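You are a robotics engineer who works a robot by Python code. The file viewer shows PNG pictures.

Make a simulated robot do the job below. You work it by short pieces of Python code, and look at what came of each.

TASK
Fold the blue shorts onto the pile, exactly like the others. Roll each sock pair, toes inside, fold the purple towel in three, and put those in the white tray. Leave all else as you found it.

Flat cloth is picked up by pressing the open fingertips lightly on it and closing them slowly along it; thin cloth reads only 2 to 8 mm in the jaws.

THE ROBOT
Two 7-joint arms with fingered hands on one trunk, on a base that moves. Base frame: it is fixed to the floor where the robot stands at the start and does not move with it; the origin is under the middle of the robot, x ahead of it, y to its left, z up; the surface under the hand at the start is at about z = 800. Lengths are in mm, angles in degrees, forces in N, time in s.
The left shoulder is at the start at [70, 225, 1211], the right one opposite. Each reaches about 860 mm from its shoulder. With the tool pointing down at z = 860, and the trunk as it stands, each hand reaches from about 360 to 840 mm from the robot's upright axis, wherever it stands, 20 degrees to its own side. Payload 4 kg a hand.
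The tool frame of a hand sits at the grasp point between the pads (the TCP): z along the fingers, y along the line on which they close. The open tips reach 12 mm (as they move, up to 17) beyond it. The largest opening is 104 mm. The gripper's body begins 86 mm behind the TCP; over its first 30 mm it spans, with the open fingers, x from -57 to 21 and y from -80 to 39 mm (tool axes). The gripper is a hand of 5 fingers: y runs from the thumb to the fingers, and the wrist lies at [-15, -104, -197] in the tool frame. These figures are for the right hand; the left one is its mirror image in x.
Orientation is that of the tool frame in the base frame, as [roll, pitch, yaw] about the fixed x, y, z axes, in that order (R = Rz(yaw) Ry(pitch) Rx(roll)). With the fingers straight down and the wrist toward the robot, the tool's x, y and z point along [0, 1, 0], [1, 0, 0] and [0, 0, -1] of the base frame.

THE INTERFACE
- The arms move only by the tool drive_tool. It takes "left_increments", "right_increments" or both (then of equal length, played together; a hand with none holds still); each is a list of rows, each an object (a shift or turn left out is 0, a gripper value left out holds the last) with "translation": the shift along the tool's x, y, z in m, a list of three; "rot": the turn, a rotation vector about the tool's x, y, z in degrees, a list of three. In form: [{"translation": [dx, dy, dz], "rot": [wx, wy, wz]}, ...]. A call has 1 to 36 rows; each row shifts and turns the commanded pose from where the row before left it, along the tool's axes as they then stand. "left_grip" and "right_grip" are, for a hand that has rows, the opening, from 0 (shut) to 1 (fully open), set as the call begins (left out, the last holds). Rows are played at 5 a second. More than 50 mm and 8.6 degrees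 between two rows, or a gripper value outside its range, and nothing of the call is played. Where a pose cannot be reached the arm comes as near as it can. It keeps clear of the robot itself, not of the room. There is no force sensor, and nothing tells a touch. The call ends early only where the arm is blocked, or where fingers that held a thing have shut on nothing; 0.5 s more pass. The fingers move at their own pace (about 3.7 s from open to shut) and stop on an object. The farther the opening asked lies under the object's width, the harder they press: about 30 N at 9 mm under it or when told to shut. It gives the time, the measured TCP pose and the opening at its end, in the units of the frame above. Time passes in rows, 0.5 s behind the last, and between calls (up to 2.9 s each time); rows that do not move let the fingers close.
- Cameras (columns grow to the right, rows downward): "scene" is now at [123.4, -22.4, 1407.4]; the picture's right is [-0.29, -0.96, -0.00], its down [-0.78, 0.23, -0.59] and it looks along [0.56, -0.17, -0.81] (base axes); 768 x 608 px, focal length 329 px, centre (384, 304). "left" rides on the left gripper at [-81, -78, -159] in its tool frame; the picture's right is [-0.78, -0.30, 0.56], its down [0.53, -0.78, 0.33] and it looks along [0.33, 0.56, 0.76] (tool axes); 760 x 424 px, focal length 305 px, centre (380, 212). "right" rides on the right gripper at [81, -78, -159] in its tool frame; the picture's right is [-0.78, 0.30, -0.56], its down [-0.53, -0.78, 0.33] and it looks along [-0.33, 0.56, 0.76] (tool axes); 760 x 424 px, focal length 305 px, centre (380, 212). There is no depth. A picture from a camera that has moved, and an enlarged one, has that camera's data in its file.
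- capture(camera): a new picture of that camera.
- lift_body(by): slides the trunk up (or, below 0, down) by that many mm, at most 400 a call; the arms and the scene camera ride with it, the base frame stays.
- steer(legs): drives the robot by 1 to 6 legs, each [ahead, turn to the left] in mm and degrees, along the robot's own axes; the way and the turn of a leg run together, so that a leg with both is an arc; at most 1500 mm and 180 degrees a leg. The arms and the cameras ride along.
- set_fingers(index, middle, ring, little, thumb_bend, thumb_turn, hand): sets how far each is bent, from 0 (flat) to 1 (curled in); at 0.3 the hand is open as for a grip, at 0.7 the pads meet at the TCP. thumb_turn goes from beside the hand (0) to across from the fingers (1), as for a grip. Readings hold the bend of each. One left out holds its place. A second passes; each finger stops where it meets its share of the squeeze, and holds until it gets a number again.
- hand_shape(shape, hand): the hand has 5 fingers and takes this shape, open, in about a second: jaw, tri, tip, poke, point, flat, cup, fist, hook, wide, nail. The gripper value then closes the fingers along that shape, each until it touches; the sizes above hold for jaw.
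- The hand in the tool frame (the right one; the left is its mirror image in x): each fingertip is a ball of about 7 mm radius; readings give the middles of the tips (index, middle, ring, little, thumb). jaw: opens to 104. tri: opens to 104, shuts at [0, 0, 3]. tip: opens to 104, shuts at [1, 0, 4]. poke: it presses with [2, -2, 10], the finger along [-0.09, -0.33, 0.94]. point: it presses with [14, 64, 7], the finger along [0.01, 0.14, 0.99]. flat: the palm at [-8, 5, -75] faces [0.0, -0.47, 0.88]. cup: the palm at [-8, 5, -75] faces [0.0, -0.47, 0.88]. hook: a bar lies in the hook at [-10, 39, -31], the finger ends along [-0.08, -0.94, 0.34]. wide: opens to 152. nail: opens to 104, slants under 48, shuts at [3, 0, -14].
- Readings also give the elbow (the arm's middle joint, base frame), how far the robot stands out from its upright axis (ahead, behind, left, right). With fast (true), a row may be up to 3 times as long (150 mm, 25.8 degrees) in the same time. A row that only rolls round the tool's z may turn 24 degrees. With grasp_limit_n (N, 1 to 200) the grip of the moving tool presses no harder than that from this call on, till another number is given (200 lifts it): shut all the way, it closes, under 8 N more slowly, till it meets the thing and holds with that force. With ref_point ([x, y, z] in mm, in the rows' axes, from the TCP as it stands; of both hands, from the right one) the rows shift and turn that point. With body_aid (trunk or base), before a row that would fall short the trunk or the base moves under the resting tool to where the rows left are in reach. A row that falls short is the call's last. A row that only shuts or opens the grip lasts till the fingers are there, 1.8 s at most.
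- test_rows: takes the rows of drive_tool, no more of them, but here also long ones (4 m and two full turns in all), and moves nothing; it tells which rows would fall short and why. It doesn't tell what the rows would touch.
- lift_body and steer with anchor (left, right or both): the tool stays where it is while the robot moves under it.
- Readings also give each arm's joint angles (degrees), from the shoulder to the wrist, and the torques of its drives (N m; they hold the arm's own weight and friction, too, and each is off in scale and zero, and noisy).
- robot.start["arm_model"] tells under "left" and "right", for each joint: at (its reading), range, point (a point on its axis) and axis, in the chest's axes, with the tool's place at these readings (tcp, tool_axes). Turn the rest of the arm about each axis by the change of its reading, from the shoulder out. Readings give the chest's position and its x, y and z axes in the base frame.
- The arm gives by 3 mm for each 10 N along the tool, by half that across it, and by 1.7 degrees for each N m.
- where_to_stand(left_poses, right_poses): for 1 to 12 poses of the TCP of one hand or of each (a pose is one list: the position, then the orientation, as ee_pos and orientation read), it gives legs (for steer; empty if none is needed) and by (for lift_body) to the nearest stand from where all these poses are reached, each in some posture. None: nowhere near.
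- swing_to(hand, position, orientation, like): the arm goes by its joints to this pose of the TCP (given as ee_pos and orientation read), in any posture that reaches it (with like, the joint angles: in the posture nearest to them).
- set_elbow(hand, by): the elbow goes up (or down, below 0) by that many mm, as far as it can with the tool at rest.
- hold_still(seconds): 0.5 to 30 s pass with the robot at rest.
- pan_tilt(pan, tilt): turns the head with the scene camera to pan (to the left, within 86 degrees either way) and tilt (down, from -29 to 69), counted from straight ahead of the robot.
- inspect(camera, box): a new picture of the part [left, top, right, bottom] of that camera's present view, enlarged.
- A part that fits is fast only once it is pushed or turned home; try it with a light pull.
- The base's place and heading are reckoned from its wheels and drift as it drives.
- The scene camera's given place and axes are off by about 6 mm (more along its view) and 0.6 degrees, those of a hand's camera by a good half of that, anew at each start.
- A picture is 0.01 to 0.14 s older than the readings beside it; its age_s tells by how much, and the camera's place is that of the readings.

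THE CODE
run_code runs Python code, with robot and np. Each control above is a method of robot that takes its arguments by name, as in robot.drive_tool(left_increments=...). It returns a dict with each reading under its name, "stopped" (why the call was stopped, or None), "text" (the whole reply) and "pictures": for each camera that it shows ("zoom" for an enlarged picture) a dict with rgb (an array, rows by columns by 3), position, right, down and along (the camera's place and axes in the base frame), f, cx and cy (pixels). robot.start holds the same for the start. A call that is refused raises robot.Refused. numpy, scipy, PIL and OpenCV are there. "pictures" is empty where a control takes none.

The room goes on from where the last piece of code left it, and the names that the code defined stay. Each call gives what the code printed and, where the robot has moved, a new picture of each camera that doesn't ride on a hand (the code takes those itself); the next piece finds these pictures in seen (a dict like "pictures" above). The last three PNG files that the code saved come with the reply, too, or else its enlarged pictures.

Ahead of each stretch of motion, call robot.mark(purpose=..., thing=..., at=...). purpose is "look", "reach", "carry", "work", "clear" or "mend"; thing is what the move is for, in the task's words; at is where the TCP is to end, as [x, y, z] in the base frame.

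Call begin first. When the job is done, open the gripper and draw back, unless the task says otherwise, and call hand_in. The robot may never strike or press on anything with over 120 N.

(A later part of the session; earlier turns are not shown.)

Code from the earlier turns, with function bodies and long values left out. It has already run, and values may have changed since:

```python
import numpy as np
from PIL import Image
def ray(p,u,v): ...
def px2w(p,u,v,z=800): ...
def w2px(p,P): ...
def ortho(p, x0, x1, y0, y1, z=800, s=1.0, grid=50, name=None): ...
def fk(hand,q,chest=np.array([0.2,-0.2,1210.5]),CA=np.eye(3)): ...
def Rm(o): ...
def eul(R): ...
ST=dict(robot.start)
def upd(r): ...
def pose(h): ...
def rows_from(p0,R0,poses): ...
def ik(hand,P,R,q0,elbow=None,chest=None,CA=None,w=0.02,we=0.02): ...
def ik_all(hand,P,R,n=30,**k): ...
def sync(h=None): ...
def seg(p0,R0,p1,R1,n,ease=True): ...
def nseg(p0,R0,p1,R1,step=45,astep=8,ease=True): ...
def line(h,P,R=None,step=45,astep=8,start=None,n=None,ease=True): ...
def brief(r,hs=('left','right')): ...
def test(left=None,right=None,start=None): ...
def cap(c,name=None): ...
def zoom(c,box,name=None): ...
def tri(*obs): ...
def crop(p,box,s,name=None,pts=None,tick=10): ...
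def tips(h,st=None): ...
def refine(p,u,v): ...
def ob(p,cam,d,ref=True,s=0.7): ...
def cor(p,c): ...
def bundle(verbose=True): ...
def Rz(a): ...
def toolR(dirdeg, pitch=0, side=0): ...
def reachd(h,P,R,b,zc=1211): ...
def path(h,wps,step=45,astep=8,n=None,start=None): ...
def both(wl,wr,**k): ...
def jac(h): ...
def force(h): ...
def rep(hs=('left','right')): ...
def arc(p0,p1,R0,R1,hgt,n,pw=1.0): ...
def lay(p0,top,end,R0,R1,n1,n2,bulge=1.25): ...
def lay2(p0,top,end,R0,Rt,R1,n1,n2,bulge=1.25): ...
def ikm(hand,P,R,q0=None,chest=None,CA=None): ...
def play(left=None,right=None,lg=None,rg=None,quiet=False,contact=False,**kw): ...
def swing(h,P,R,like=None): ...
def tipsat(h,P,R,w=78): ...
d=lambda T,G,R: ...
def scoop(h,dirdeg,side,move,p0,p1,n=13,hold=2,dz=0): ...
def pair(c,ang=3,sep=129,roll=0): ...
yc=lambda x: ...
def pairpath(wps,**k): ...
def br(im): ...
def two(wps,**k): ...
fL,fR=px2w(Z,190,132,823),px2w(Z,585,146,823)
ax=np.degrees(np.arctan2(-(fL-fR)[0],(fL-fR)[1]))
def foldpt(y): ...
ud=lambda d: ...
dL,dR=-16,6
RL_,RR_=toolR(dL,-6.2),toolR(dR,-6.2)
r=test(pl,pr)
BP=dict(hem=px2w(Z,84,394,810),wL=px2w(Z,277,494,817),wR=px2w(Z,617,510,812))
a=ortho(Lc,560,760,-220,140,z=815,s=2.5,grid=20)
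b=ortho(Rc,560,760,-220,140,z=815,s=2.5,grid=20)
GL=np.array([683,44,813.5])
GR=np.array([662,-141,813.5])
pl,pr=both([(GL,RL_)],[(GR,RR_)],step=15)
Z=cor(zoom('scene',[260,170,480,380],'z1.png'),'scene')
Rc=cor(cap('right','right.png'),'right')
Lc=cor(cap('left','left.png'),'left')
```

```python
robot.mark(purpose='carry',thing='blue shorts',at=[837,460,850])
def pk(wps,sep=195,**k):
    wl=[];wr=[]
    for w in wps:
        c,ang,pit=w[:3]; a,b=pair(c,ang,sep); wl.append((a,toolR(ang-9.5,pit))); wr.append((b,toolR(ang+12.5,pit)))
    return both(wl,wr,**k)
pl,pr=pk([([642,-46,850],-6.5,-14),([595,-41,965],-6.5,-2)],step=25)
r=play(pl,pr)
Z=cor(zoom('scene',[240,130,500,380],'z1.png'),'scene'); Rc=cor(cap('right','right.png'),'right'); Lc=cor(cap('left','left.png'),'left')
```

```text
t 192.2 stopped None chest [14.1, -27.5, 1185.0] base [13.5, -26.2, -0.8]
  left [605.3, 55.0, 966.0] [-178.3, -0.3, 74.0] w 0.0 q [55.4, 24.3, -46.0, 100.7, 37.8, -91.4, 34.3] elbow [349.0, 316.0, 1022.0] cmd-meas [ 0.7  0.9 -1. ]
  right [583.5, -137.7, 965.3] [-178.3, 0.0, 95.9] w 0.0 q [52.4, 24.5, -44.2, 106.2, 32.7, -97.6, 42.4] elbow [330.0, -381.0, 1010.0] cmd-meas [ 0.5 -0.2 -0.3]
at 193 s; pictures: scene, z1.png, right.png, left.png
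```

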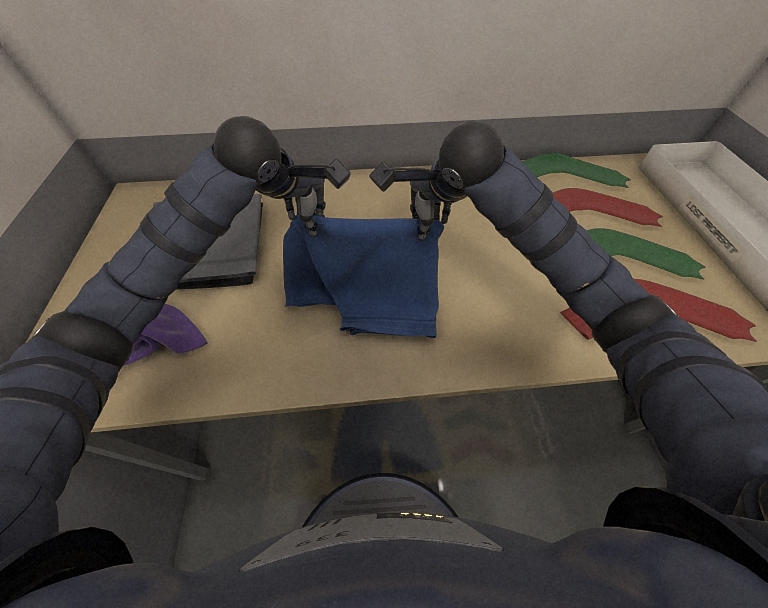

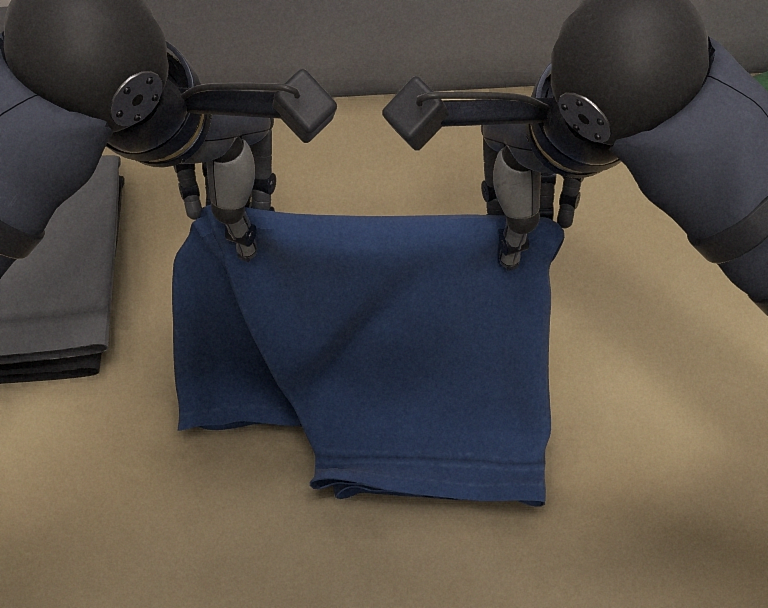

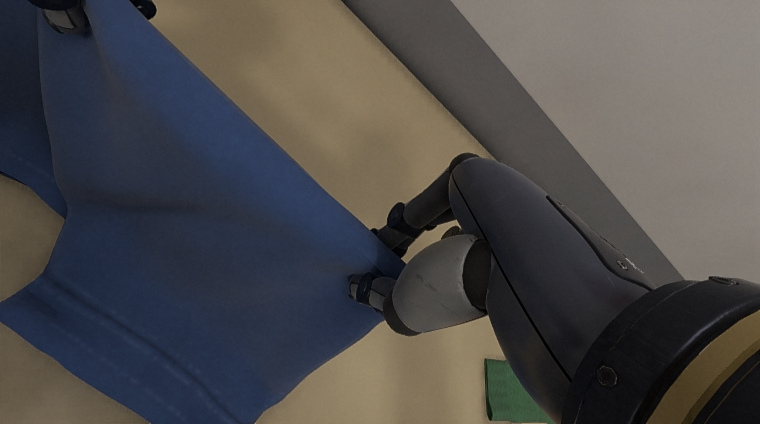

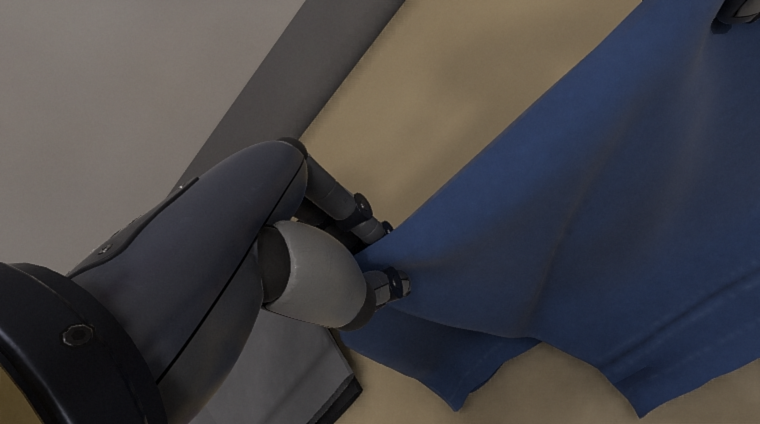

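```python
r=upd(robot.lift_body(by=118)); sync()
r=upd(robot.steer(legs=[[262,31]])); sync(); brief(r); print(r['stands out'])
Z=cor(zoom('scene',[220,130,500,400],'z1.png'),'scene'); S5=cor(cap('scene'),'scene'); Rc=cor(cap('right','right.png'),'right'); Lc=cor(cap('left','left.png'),'left')
```

```text
t 197.4 stopped None chest [263.7, 34.0, 1302.5] base [263.6, 34.3, 29.1]
  left [736.3, 399.3, 1083.7] [-178.2, -0.3, 103.7] w 0.0 q [55.8, 24.5, -46.4, 100.6, 38.1, -91.1, 34.6] elbow [384.0, 500.0, 1142.0] cmd-meas [0. 0. 0.]
  right [812.6, 220.6, 1083.0] [-178.1, 0.1, 126.0] w 0.0 q [52.7, 24.7, -44.5, 106.1, 33.1, -97.5, 42.3] elbow [714.0, -116.0, 1129.0] cmd-meas [0. 0. 0.]
[640.0, 270.0, 420.0, 430.0]
at 198 s; pictures: scene, z1.png, right.png, left.png
```

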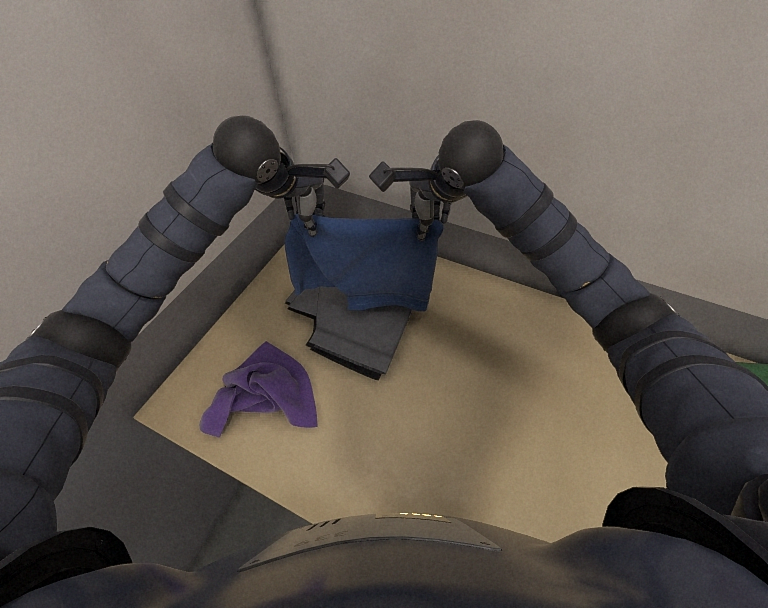

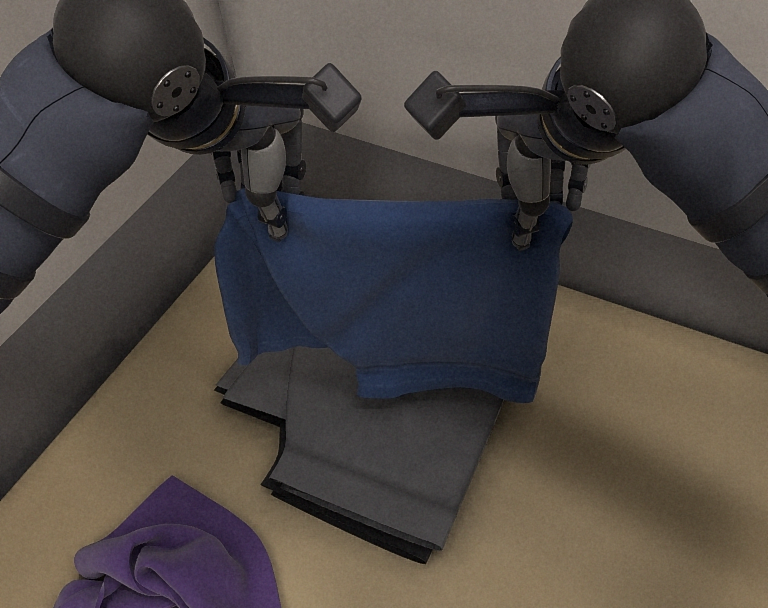

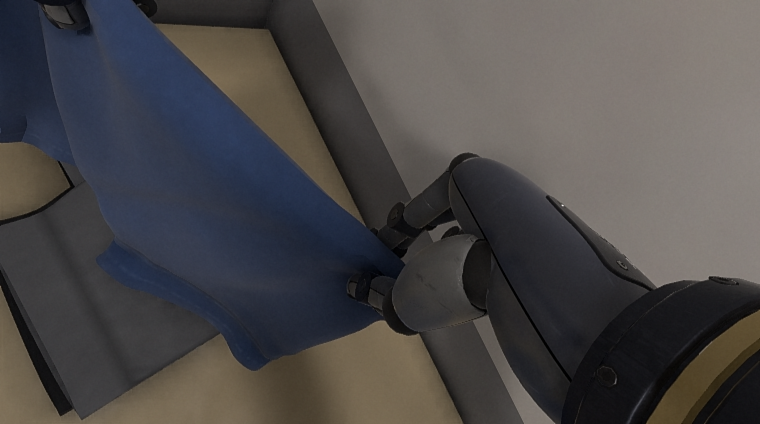

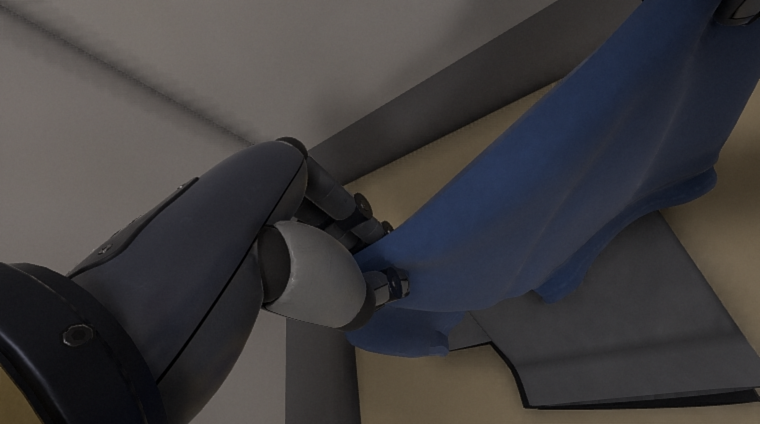

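```python
pwR=px2w(Z,441,546,823);pwL=px2w(Z,270,477,824);ph=px2w(Z,215,388,820)
print(pwR,pwL,ph,px2w(Rc,82,418,823),px2w(Lc,527,405,824))
print(tri((Z,361,396),(Rc,100,262)),tri((Z,532,402),(Rc,255,370)),tri((Z,243,362),(Lc,447,354)))
uv=lambda P,a: (round(P[0]*np.cos(np.radians(a))+P[1]*np.sin(np.radians(a)),1),round(-P[0]*np.sin(np.radians(a))+P[1]*np.cos(np.radians(a)),1))
print([uv(P,4) for P in (pwR,pwL,ph)])
```

```text
[631.3 205.7 823. ] [623.2 397.1 824. ] [693.1 515.7 820. ] [628.2 205.2 823. ] [620.3 399.1 824. ]
(array([688.4, 312.7, 939.4]), np.float64(2.1)) (array([754.4, 173.9, 929.5]), np.float64(2.9)) (array([680.7, 439.8, 927.3]), np.float64(2.1))
[(np.float64(644.1), np.float64(161.2)), (np.float64(649.4), np.float64(352.6)), (np.float64(727.4), np.float64(466.1))]
at 198 s; pictures: none, as the robot has not moved
```

```python
Z=cor(zoom('scene',[220,130,500,400],'z1.png'),'scene'); Rc=cor(cap('right','right.png'),'right'); Lc=cor(cap('left','left.png'),'left')
```

```text
at 202 s; pictures: z1.png, right.png, left.png
```

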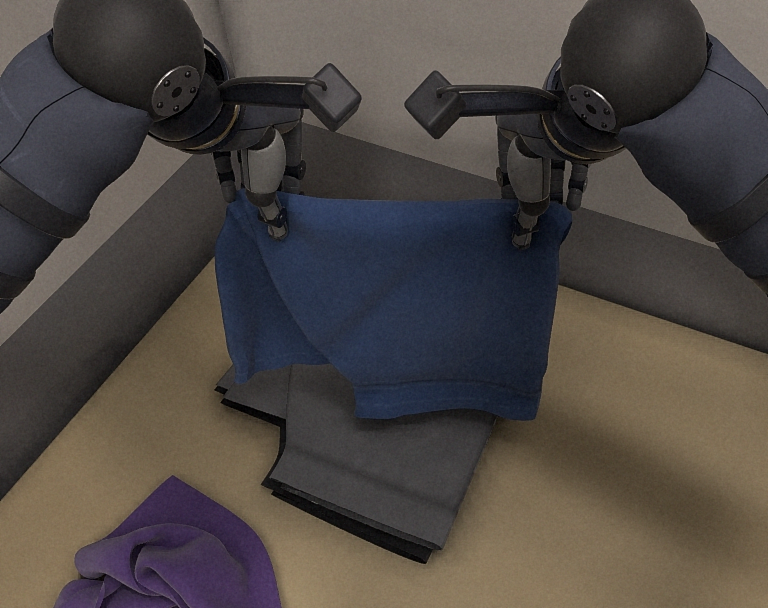

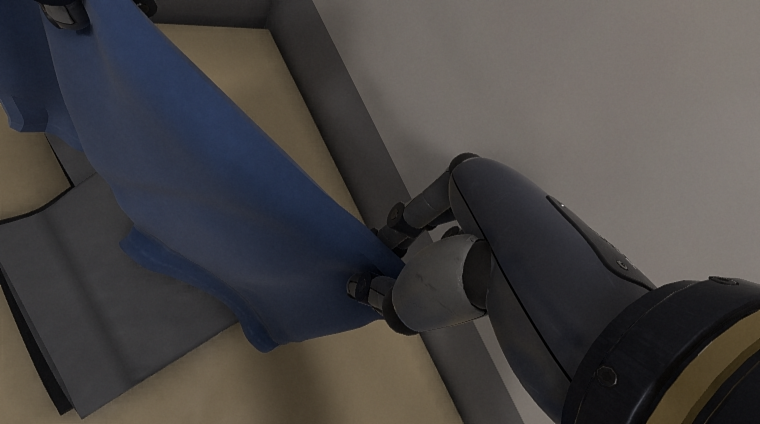

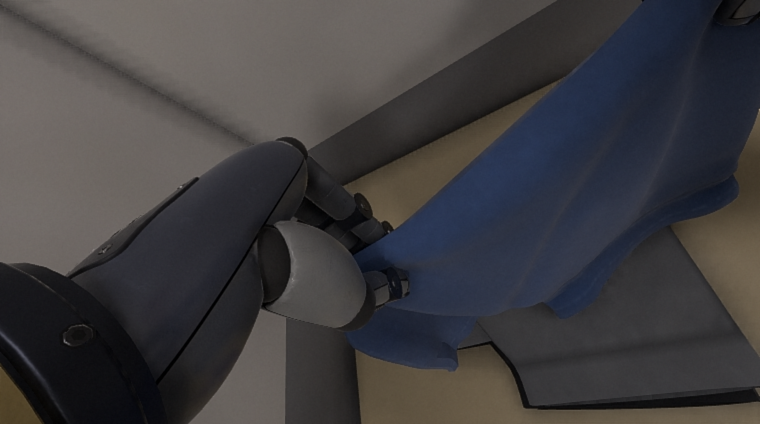

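```python
print(tri((Z,358,417),(Rc,120,243),(Lc,557,317)),tri((Z,535,418),(Rc,265,352)),tri((Z,240,383),(Lc,455,369)))
xy=lambda u,v,z,a=4: np.array([u*np.cos(np.radians(a))-v*np.sin(np.radians(a)),u*np.sin(np.radians(a))+v*np.cos(np.radians(a)),z])
W=[(xy(715,296,1075),4,-2),(xy(722,296,1015),4,-2),(xy(800,296,950),4,-6),(xy(860,296,885),4,-12),(xy(876,296,850),4,-16)]
pl,pr=pk(W,step=25); r=test(pl,pr)
print(ikm('left',*pl[-1]),ikm('left',*pl[5]))
```

```text
(array([703.1, 336.6, 867.4]), np.float64(2.4)) (array([778.3, 172.2, 869. ]), np.float64(1.7)) (array([666.4, 440.1, 910.4]), np.float64(0.8))
left hand would fall short: row 20, 21, 22 (row 20: the arm is stretched; short by 5.0 mm and 0.0 degrees; the last pose is in reach with the trunk moved by -100.0 mm; with body_aid the robot looks for a place from which the rows are in reach)
left fingertips at the last pose, as now bent (base frame): [[850.0, 447.0, 844.0], [850.0, 465.0, 844.0], [850.0, 482.0, 849.0], [855.0, 496.0, 862.0], [833.0, 455.0, 851.0]]
right fingertips at the last pose, as now bent (base frame): [[861.0, 267.0, 844.0], [863.0, 253.0, 846.0], [868.0, 233.0, 849.0], [877.0, 220.0, 862.0], [845.0, 258.0, 852.0]]
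(array([ 67.3,  -5.6, -68.6,   7.2,  73.2, -48.4, -26.1]), np.float64(13.9), array([ 506.6,  367.7, 1183.4]), 5) (array([ 49.3,  36.3, -40.4, 103.3,  54.4, -81.6,  10.4]), np.float64(0.0), array([ 316.5,  531.9, 1135.7]), 33)
at 203 s; pictures: scene
```

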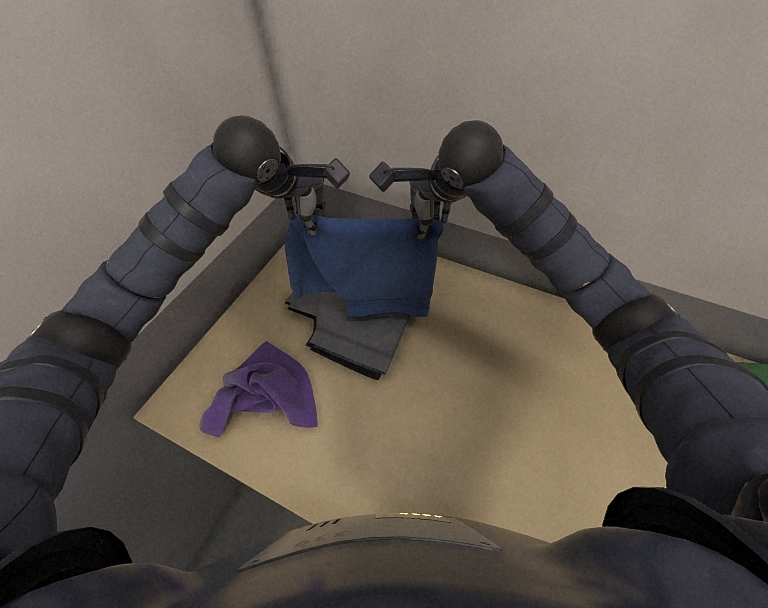

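```python
pl,pr=pk([(xy(714,296,1083),4,-2)],step=22,astep=4); pl+=[pl[-1]]*4; pr+=[pr[-1]]*4
play(pl,pr)
r=upd(robot.lift_body(by=-45)); sync(); brief(r)
Z=cor(zoom('scene',[200,150,480,420],'z1.png'),'scene'); Rc=cor(cap('right','right.png'),'right'); Lc=cor(cap('left','left.png'),'left')
```

```text
t 205.5 stopped None chest [263.0, 34.7, 1302.1] base [263.4, 34.2, 29.1]
  left [684.6, 442.7, 1083.3] [-178.3, 0.0, 84.4] w 0.0 q [51.5, 36.8, -39.9, 104.4, 56.2, -83.7, 11.2] elbow [319.0, 537.0, 1145.0] cmd-meas [ 0.2 -0.4 -0.3]
  right [697.7, 248.2, 1082.6] [-177.8, 0.3, 106.8] w 0.0 q [64.2, 17.1, -67.0, 114.8, 34.2, -115.1, 85.1] elbow [727.0, -57.0, 1169.0] cmd-meas [ 0.7 -0.4  0.4]
t 206.8 stopped None chest [262.9, 34.2, 1257.6] base [263.4, 34.2, 29.1]
  left [684.3, 441.9, 1039.2] [-178.3, 0.0, 84.4] w 0.0 q [51.6, 36.9, -40.1, 104.5, 56.2, -83.6, 11.3] elbow [319.0, 537.0, 1101.0] cmd-meas [0. 0. 0.]
  right [697.2, 248.4, 1038.6] [-177.8, 0.3, 106.8] w 0.0 q [64.2, 16.9, -66.9, 114.7, 34.1, -115.2, 85.1] elbow [727.0, -56.0, 1125.0] cmd-meas [0. 0. 0.]
at 208 s; pictures: scene, z1.png, right.png, left.png
```

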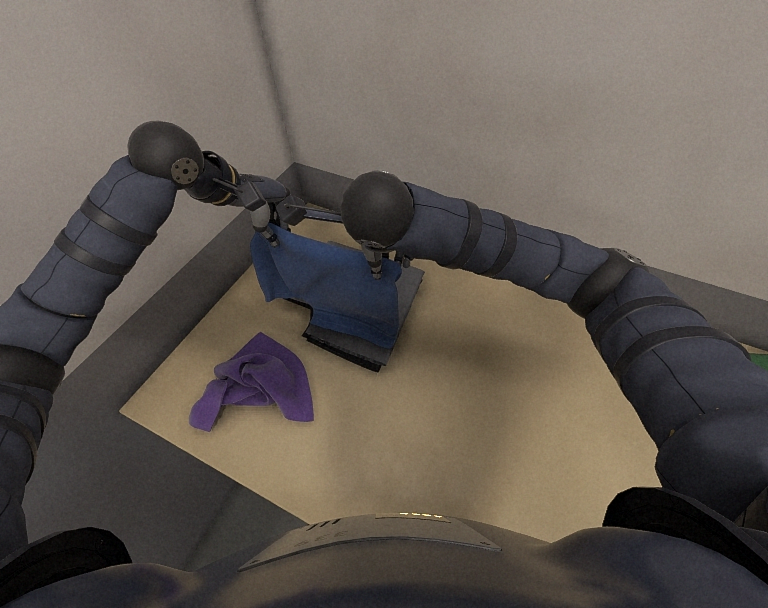

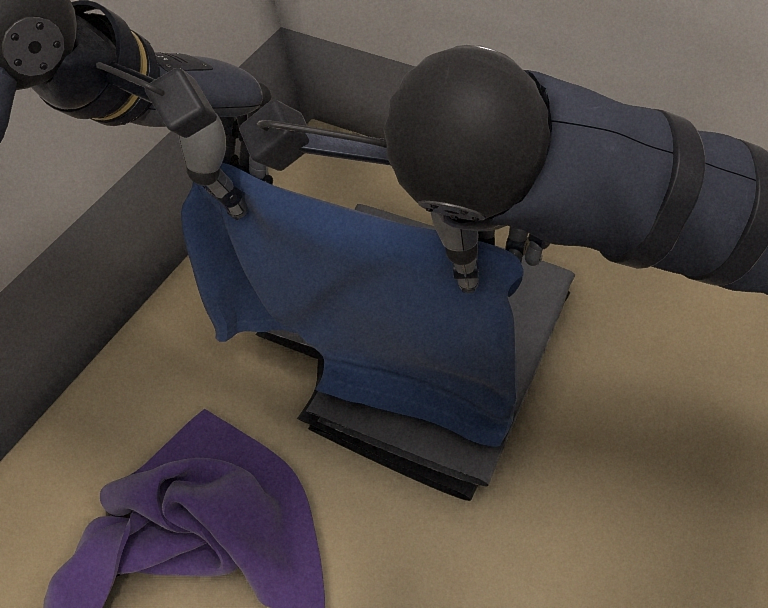

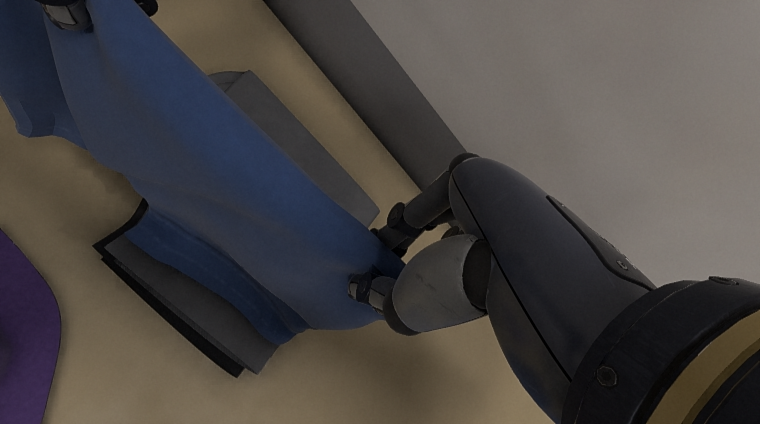

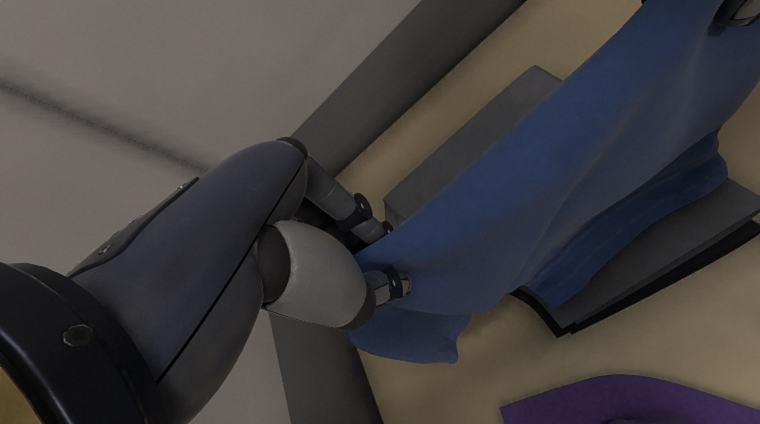

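```python
a=tri((Z,318,388),(Lc,558,308));b=tri((Z,500,446),(Rc,280,344));c=tri((Z,221,341),(Lc,455,362))
print(a,b,c,[uv(x[0],4) for x in(a,b,c)])
print(uv(px2w(Z,486,483,823),4),uv(px2w(Z,307,409,824),4))
```

```text
(array([635.6, 385.9, 855.8]), np.float64(0.2)) (array([663.1, 208.8, 834.5]), np.float64(1.7)) (array([638.6, 499.6, 859.6]), np.float64(0.3)) [(np.float64(661.0), np.float64(340.6)), (np.float64(676.1), np.float64(162.1)), (np.float64(671.9), np.float64(453.9))]
(np.float64(642.8), np.float64(161.5)) (np.float64(650.7), np.float64(353.5))
at 208 s; pictures: none, as the robot has not moved
```

```python
robot.mark(purpose='carry',thing='blue shorts',at=[845,455,852])
W=[(xy(697,296,1044),4,0),(xy(702,296,1026),4,0),(xy(748,296,992),4,-2),(xy(808,296,938),4,-5),(xy(856,296,885),4,-8),(xy(877,296,853),4,-10)]
pl,pr=pk(W,step=20); r=test(pl,pr)
if 'every row' in r['text']:
    play(pl,pr)
    Z=cor(zoom('scene',[230,190,450,390],'z1.png'),'scene'); Rc=cor(cap('right','right.png'),'right'); Lc=cor(cap('left','left.png'),'left')
```

```text
every row is in reach
left fingertips at the last pose, as now bent (base frame): [[852.0, 448.0, 846.0], [851.0, 466.0, 846.0], [851.0, 483.0, 851.0], [854.0, 497.0, 863.0], [834.0, 455.0, 851.0]]
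right fingertips at the last pose, as now bent (base frame): [[864.0, 267.0, 848.0], [866.0, 254.0, 849.0], [872.0, 233.0, 852.0], [878.0, 219.0, 865.0], [848.0, 257.0, 853.0]]
OFF right [-1.  -1.3 -4.3]
t 211.9 stopped None chest [261.9, 33.6, 1256.8] base [263.4, 34.2, 29.2]
  left [846.9, 453.7, 854.4] [-169.7, 0.0, 84.5] w 0.0 q [64.3, 0.6, -47.9, 24.6, 51.8, -56.4, -20.2] elbow [486.0, 402.0, 1126.0] cmd-meas [ 0.5  0.  -1.4]
  right [862.0, 260.5, 857.3] [-170.6, -0.7, 106.4] w 0.0 q [62.0, 19.8, -77.9, 71.5, 39.0, -71.4, 68.6] elbow [725.0, -74.0, 1112.0] cmd-meas [-1.  -1.3 -4.3]
at 212 s; pictures: scene, z1.png, right.png, left.png
```

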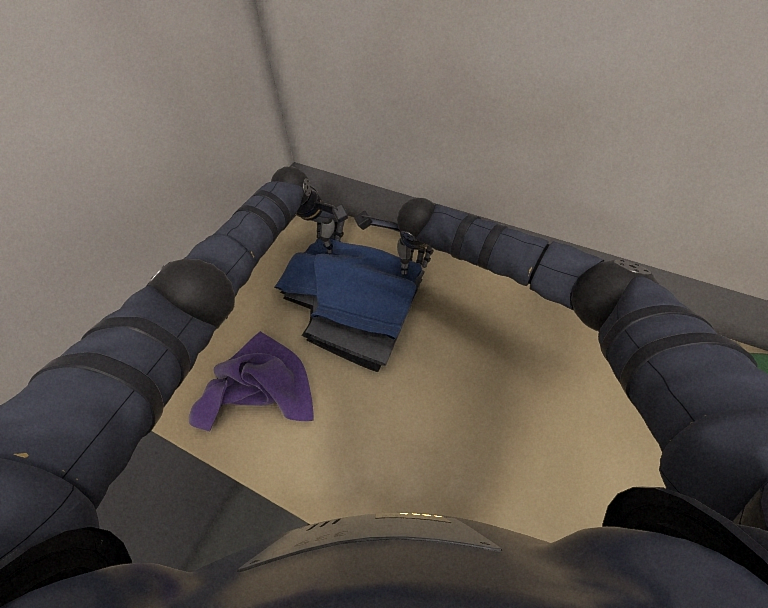

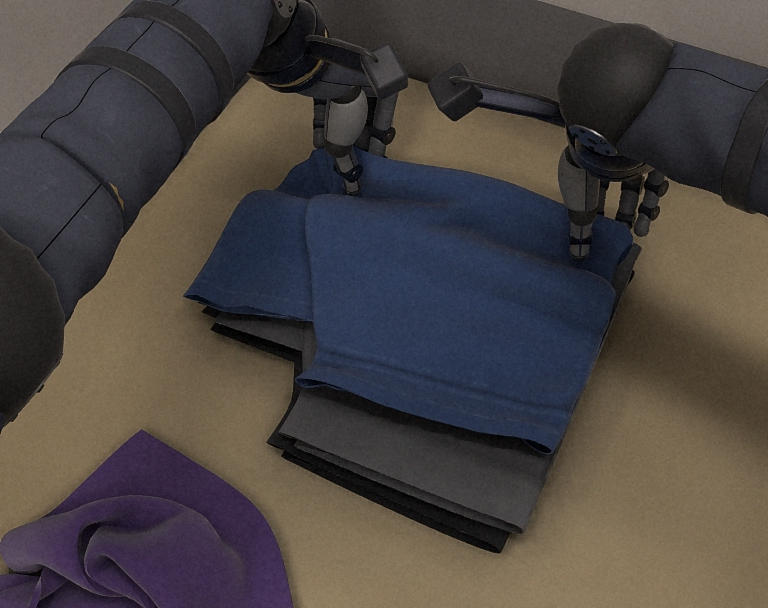

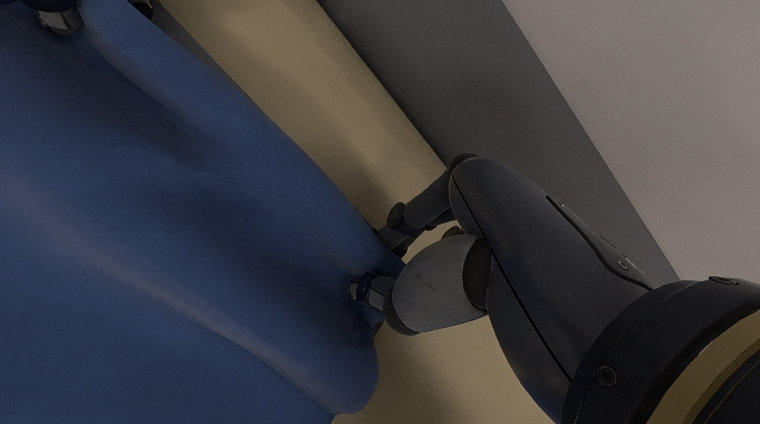

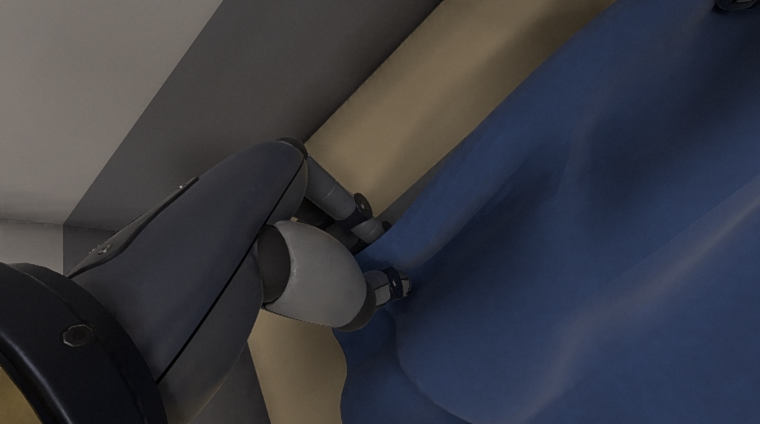

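```python
for z in (838,848):
    print(z,'blue wL',uv(px2w(Z,297,382,z),4),'wR',uv(px2w(Z,552,450,z),4),'hem',uv(px2w(Z,184,296,z),4))
print('pile wR',uv(px2w(Z,527,530,829),4),'wL',uv(px2w(Z,279,434,829),4),'hem2',uv(px2w(Z,216,320,824),4),'far R',uv(px2w(Z,640,248,836),4))
ortho(Z,580,980,150,580,z=842,s=2,name='o.png');
```

```text
838 blue wL (np.float64(684.4), np.float64(355.2)) wR (np.float64(700.3), np.float64(161.2)) hem (np.float64(722.2), np.float64(475.1))
848 blue wL (np.float64(679.5), np.float64(350.5)) wR (np.float64(695.1), np.float64(159.6)) hem (np.float64(716.7), np.float64(468.5))
pile wR (np.float64(641.1), np.float64(157.1)) wL (np.float64(644.9), np.float64(350.2)) hem2 (np.float64(718.8), np.float64(448.4)) far R (np.float64(901.0), np.float64(159.6))
at 212 s; pictures: o.png
```

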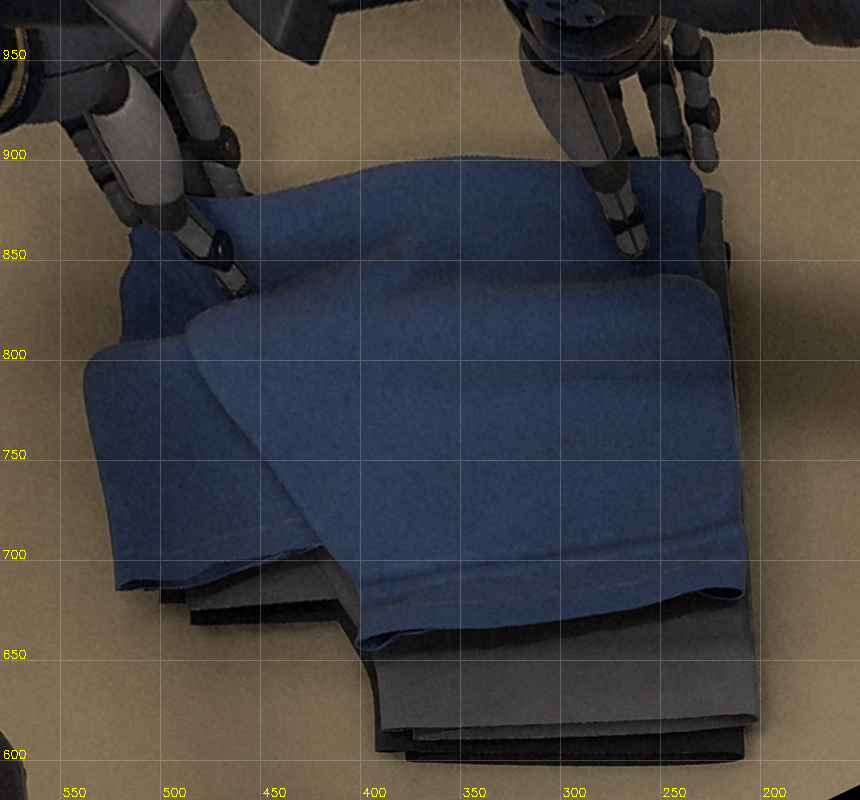

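```python
robot.mark(purpose='mend',thing='blue shorts',at=[843,450,862])
sync()
W=[(xy(850,295,915),4,-6),(xy(770,294,1015),4,-2),(xy(720,293,1072),4,0),(xy(678,293,1072),4,0)]
pl,pr=pk(W,step=24); pl+=[pl[-1]]*5; pr+=[pr[-1]]*5
r=test(pl,pr)
```

```text
every row is in reach
left fingertips at the last pose, as now bent (base frame): [[655.0, 431.0, 1064.0], [654.0, 449.0, 1064.0], [653.0, 465.0, 1068.0], [654.0, 480.0, 1081.0], [636.0, 438.0, 1066.0]]
right fingertips at the last pose, as now bent (base frame): [[666.0, 252.0, 1064.0], [669.0, 239.0, 1065.0], [673.0, 217.0, 1068.0], [677.0, 203.0, 1081.0], [649.0, 241.0, 1066.0]]
at 212 s; pictures: scene
```

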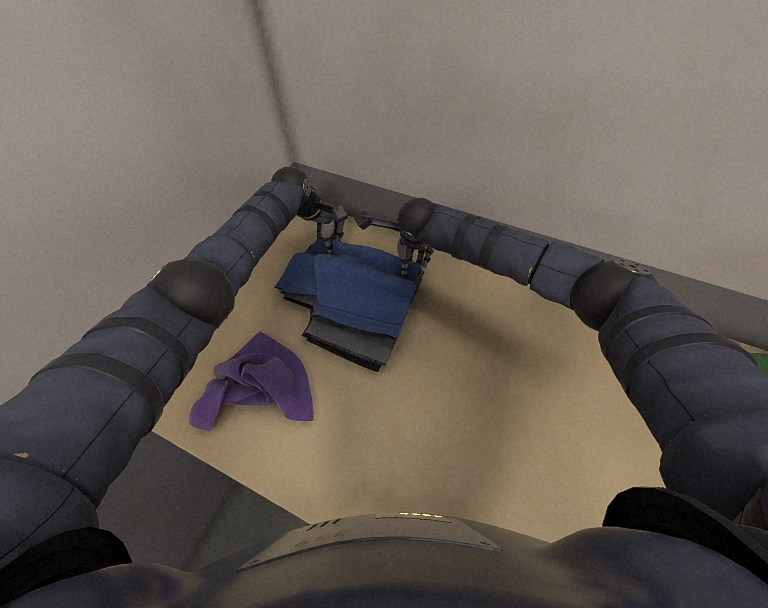

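```python
play(pl,pr)
Z=cor(zoom('scene',[200,150,480,420],'z1.png'),'scene'); Rc=cor(cap('right','right.png'),'right'); Lc=cor(cap('left','left.png'),'left')
```

```text
t 216.5 stopped None chest [263.3, 34.5, 1253.6] base [263.4, 34.2, 29.1]
  left [649.1, 437.4, 1068.7] [-180.0, 0.0, 84.6] w 0.0 q [51.0, 41.8, -36.3, 113.4, 59.9, -86.7, 15.2] elbow [295.0, 550.0, 1107.0] cmd-meas [ 0.  -0.6  3.3]
  right [663.4, 244.0, 1068.6] [-179.5, 0.3, 106.3] w 0.0 q [89.6, 18.2, -87.1, 119.6, 56.7, -106.4, 108.0] elbow [754.0, -48.0, 1253.0] cmd-meas [-0.7 -1.7  3.4]
at 217 s; pictures: scene, z1.png, right.png, left.png
```

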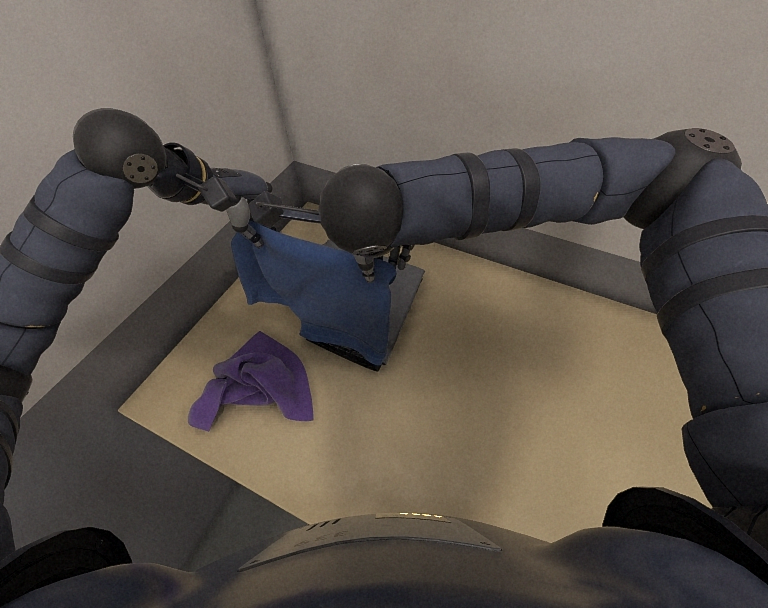

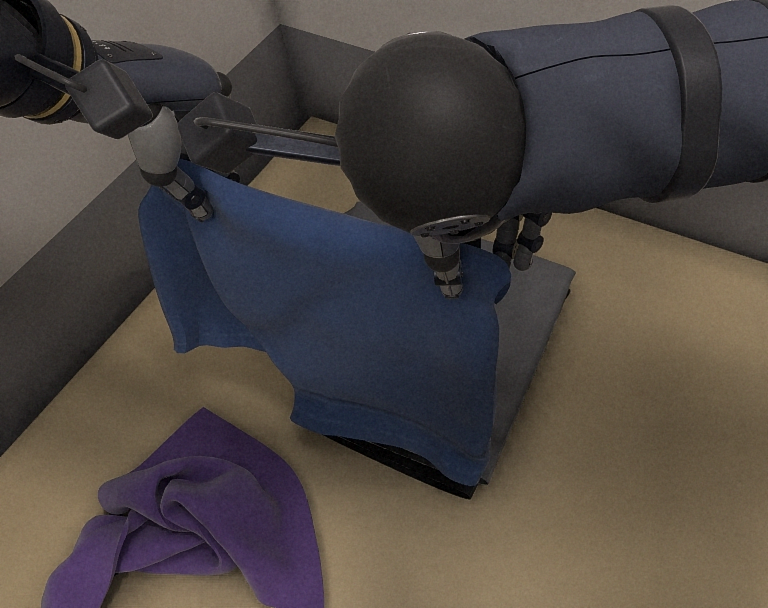

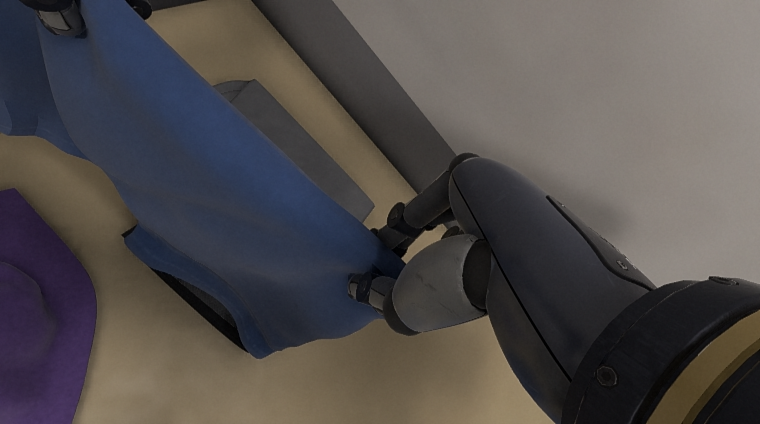

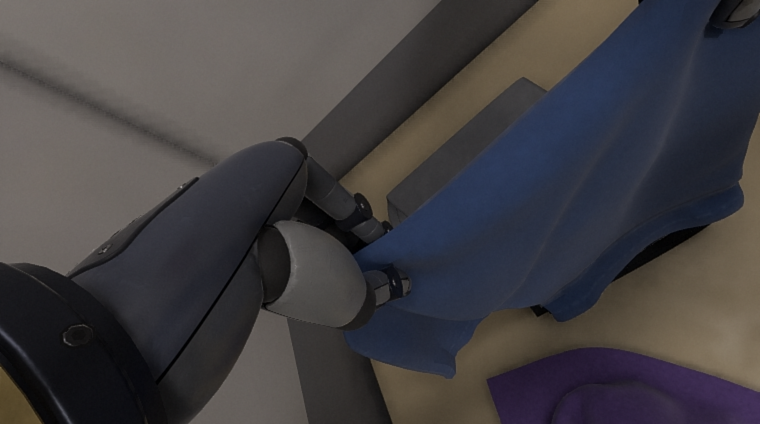

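```python
sync()
a=tri((Z,292,418),(Rc,126,243),(Lc,558,321));b=tri((Z,475,485),(Rc,258,358))
print(a,b,[uv(x[0],4) for x in(a,b)])
W=[(xy(680,293,1032),4,0),(xy(720,293,994),4,-2),(xy(777,293,942),4,-5),(xy(835,293,893),4,-8),(xy(870,293,864),4,-10)]
pl,pr=pk(W,step=20); r=test(pl,pr)
```

```text
(array([602.9, 390.5, 847.1]), np.float64(6.4)) (array([613.4, 210.5, 842.5]), np.float64(1.6)) [(np.float64(628.7), np.float64(347.5)), (np.float64(626.6), np.float64(167.2))]
every row is in reach
left fingertips at the last pose, as now bent (base frame): [[845.0, 444.0, 858.0], [845.0, 462.0, 859.0], [844.0, 478.0, 863.0], [848.0, 493.0, 876.0], [827.0, 451.0, 864.0]]
right fingertips at the last pose, as now bent (base frame): [[857.0, 263.0, 859.0], [860.0, 250.0, 860.0], [864.0, 229.0, 863.0], [871.0, 215.0, 876.0], [840.0, 253.0, 864.0]]
at 219 s; pictures: scene
```

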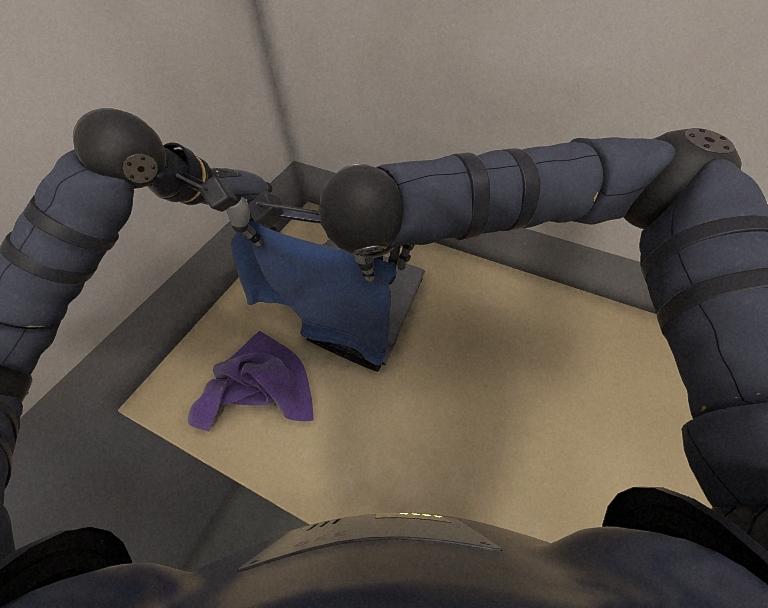

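```python
robot.mark(purpose='carry',thing='blue shorts',at=[843,450,864])
W=[(xy(690,293,1052),4,0),(xy(697,293,1026),4,0),(xy(728,293,990),4,-2),(xy(780,293,940),4,-5),(xy(834,293,893),4,-8),(xy(870,293,865),4,-10)]
pl,pr=pk(W,step=18); r=test(pl,pr)
if 'every row' in r['text']:
    play(pl,pr)
    Z=cor(zoom('scene',[230,190,450,390],'z1.png'),'scene'); Rc=cor(cap('right','right.png'),'right'); Lc=cor(cap('left'),'left')
    ortho(Z,580,980,150,580,z=842,s=2,name='o.png');
```

```text
every row is in reach
left fingertips at the last pose, as now bent (base frame): [[845.0, 444.0, 859.0], [845.0, 462.0, 860.0], [845.0, 478.0, 864.0], [848.0, 493.0, 877.0], [828.0, 451.0, 865.0]]
right fingertips at the last pose, as now bent (base frame): [[857.0, 263.0, 860.0], [860.0, 250.0, 861.0], [864.0, 229.0, 865.0], [871.0, 215.0, 878.0], [840.0, 253.0, 865.0]]
t 224.1 stopped None chest [262.9, 34.3, 1259.6] base [263.4, 34.2, 29.2]
  left [841.1, 450.6, 865.7] [-170.1, 0.3, 84.6] w 0.0 q [61.8, 4.4, -48.7, 34.5, 50.6, -59.5, -15.2] elbow [470.0, 418.0, 1115.0] cmd-meas [-0.5 -0.4 -0.7]
  right [855.0, 255.6, 866.4] [-170.4, 0.0, 106.7] w 0.0 q [73.6, 21.5, -96.8, 74.7, 50.2, -65.7, 78.0] elbow [746.0, -73.0, 1168.0] cmd-meas [-0.8  0.1 -1.4]
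at 224 s; pictures: scene, z1.png, right.png, o.png
```

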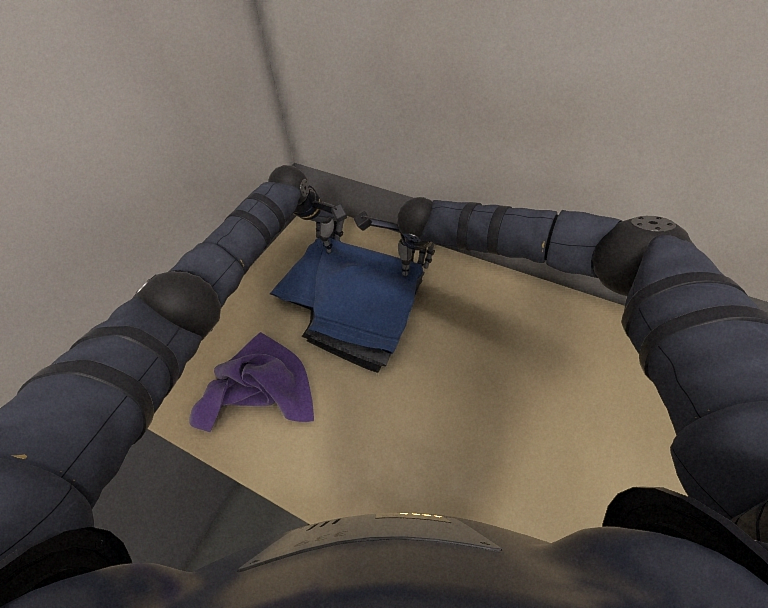

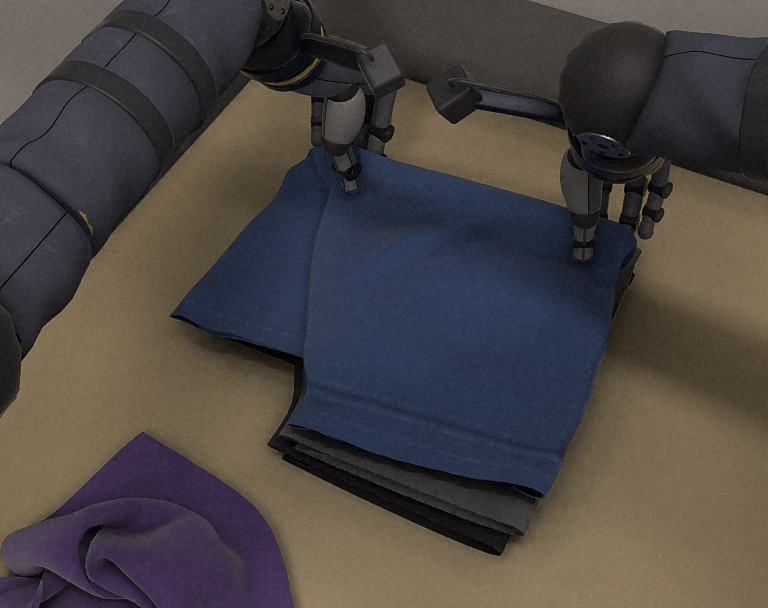

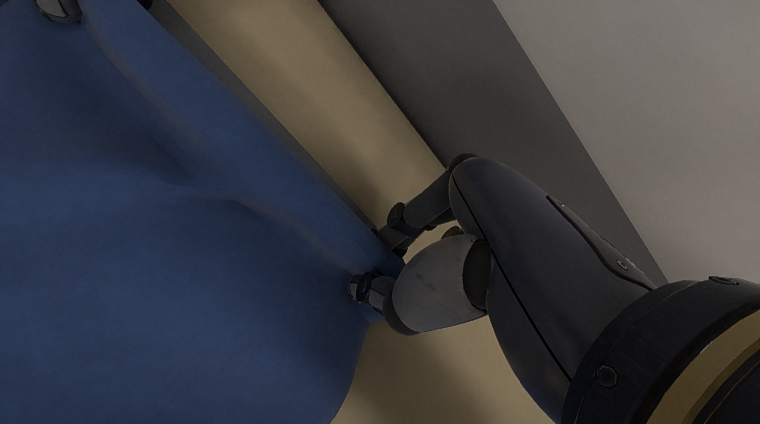

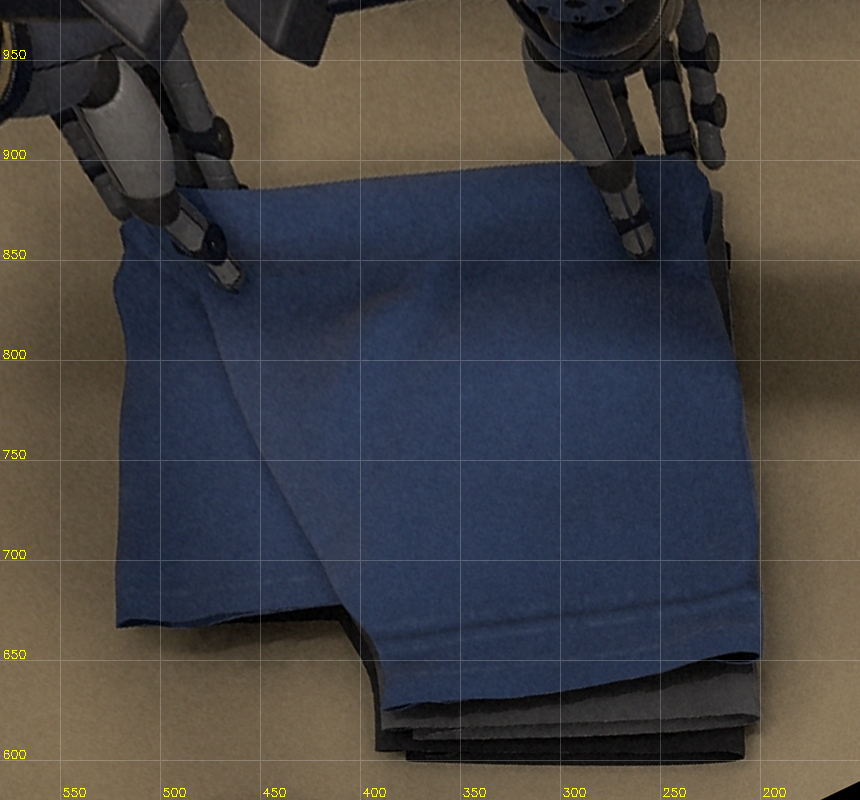

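```python
robot.mark(purpose='clear',thing='blue shorts',at=[850,452,920])
W=[(xy(878,293,868),4,-7),(xy(892,293,872),4,-3)]
pl,pr=pk(W,step=4)
print(len(pl))
a,b=[],[]
la=line('left',pair(xy(880,293,925),4,205)[0],toolR(-5.5,0),start=pl[-1],n=4); lb=line('right',pair(xy(880,293,925),4,205)[1],toolR(16.5,0),start=pr[-1],n=4)
r=test(pl+la,pr+lb)
if 'every row' in r['text']:
    play(pl+la,pr+lb,lg=0.5,rg=0.5)
    Z=cor(zoom('scene',[230,190,450,390],'z1.png'),'scene'); Rc=cor(cap('right','right.png'),'right'); Lc=cor(cap('left','left.png'),'left')
```

```text
8
every row is in reach
left fingertips at the last pose, as now bent (base frame): [[856.0, 450.0, 921.0], [856.0, 468.0, 921.0], [854.0, 484.0, 925.0], [856.0, 499.0, 938.0], [838.0, 456.0, 922.0]]
right fingertips at the last pose, as now bent (base frame): [[868.0, 259.0, 921.0], [870.0, 246.0, 922.0], [875.0, 224.0, 925.0], [879.0, 210.0, 938.0], [851.0, 249.0, 923.0]]
t 226.9 stopped None chest [263.0, 34.4, 1256.9] base [263.4, 34.2, 29.2]
  left [850.3, 456.4, 925.6] [180.0, -0.1, 84.4] w 52.2 q [59.0, 12.1, -45.8, 53.3, 49.7, -60.1, -9.7] elbow [439.0, 452.0, 1101.0] cmd-meas [-0.  -0.5 -0.6]
  right [864.9, 251.0, 926.6] [179.9, 0.0, 106.6] w 52.0 q [79.8, 26.0, -98.8, 86.8, 43.0, -70.0, 86.4] elbow [757.0, -95.0, 1200.0] cmd-meas [-0.3  0.4 -1.6]
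at 227 s; pictures: scene, z1.png, right.png, left.png
```

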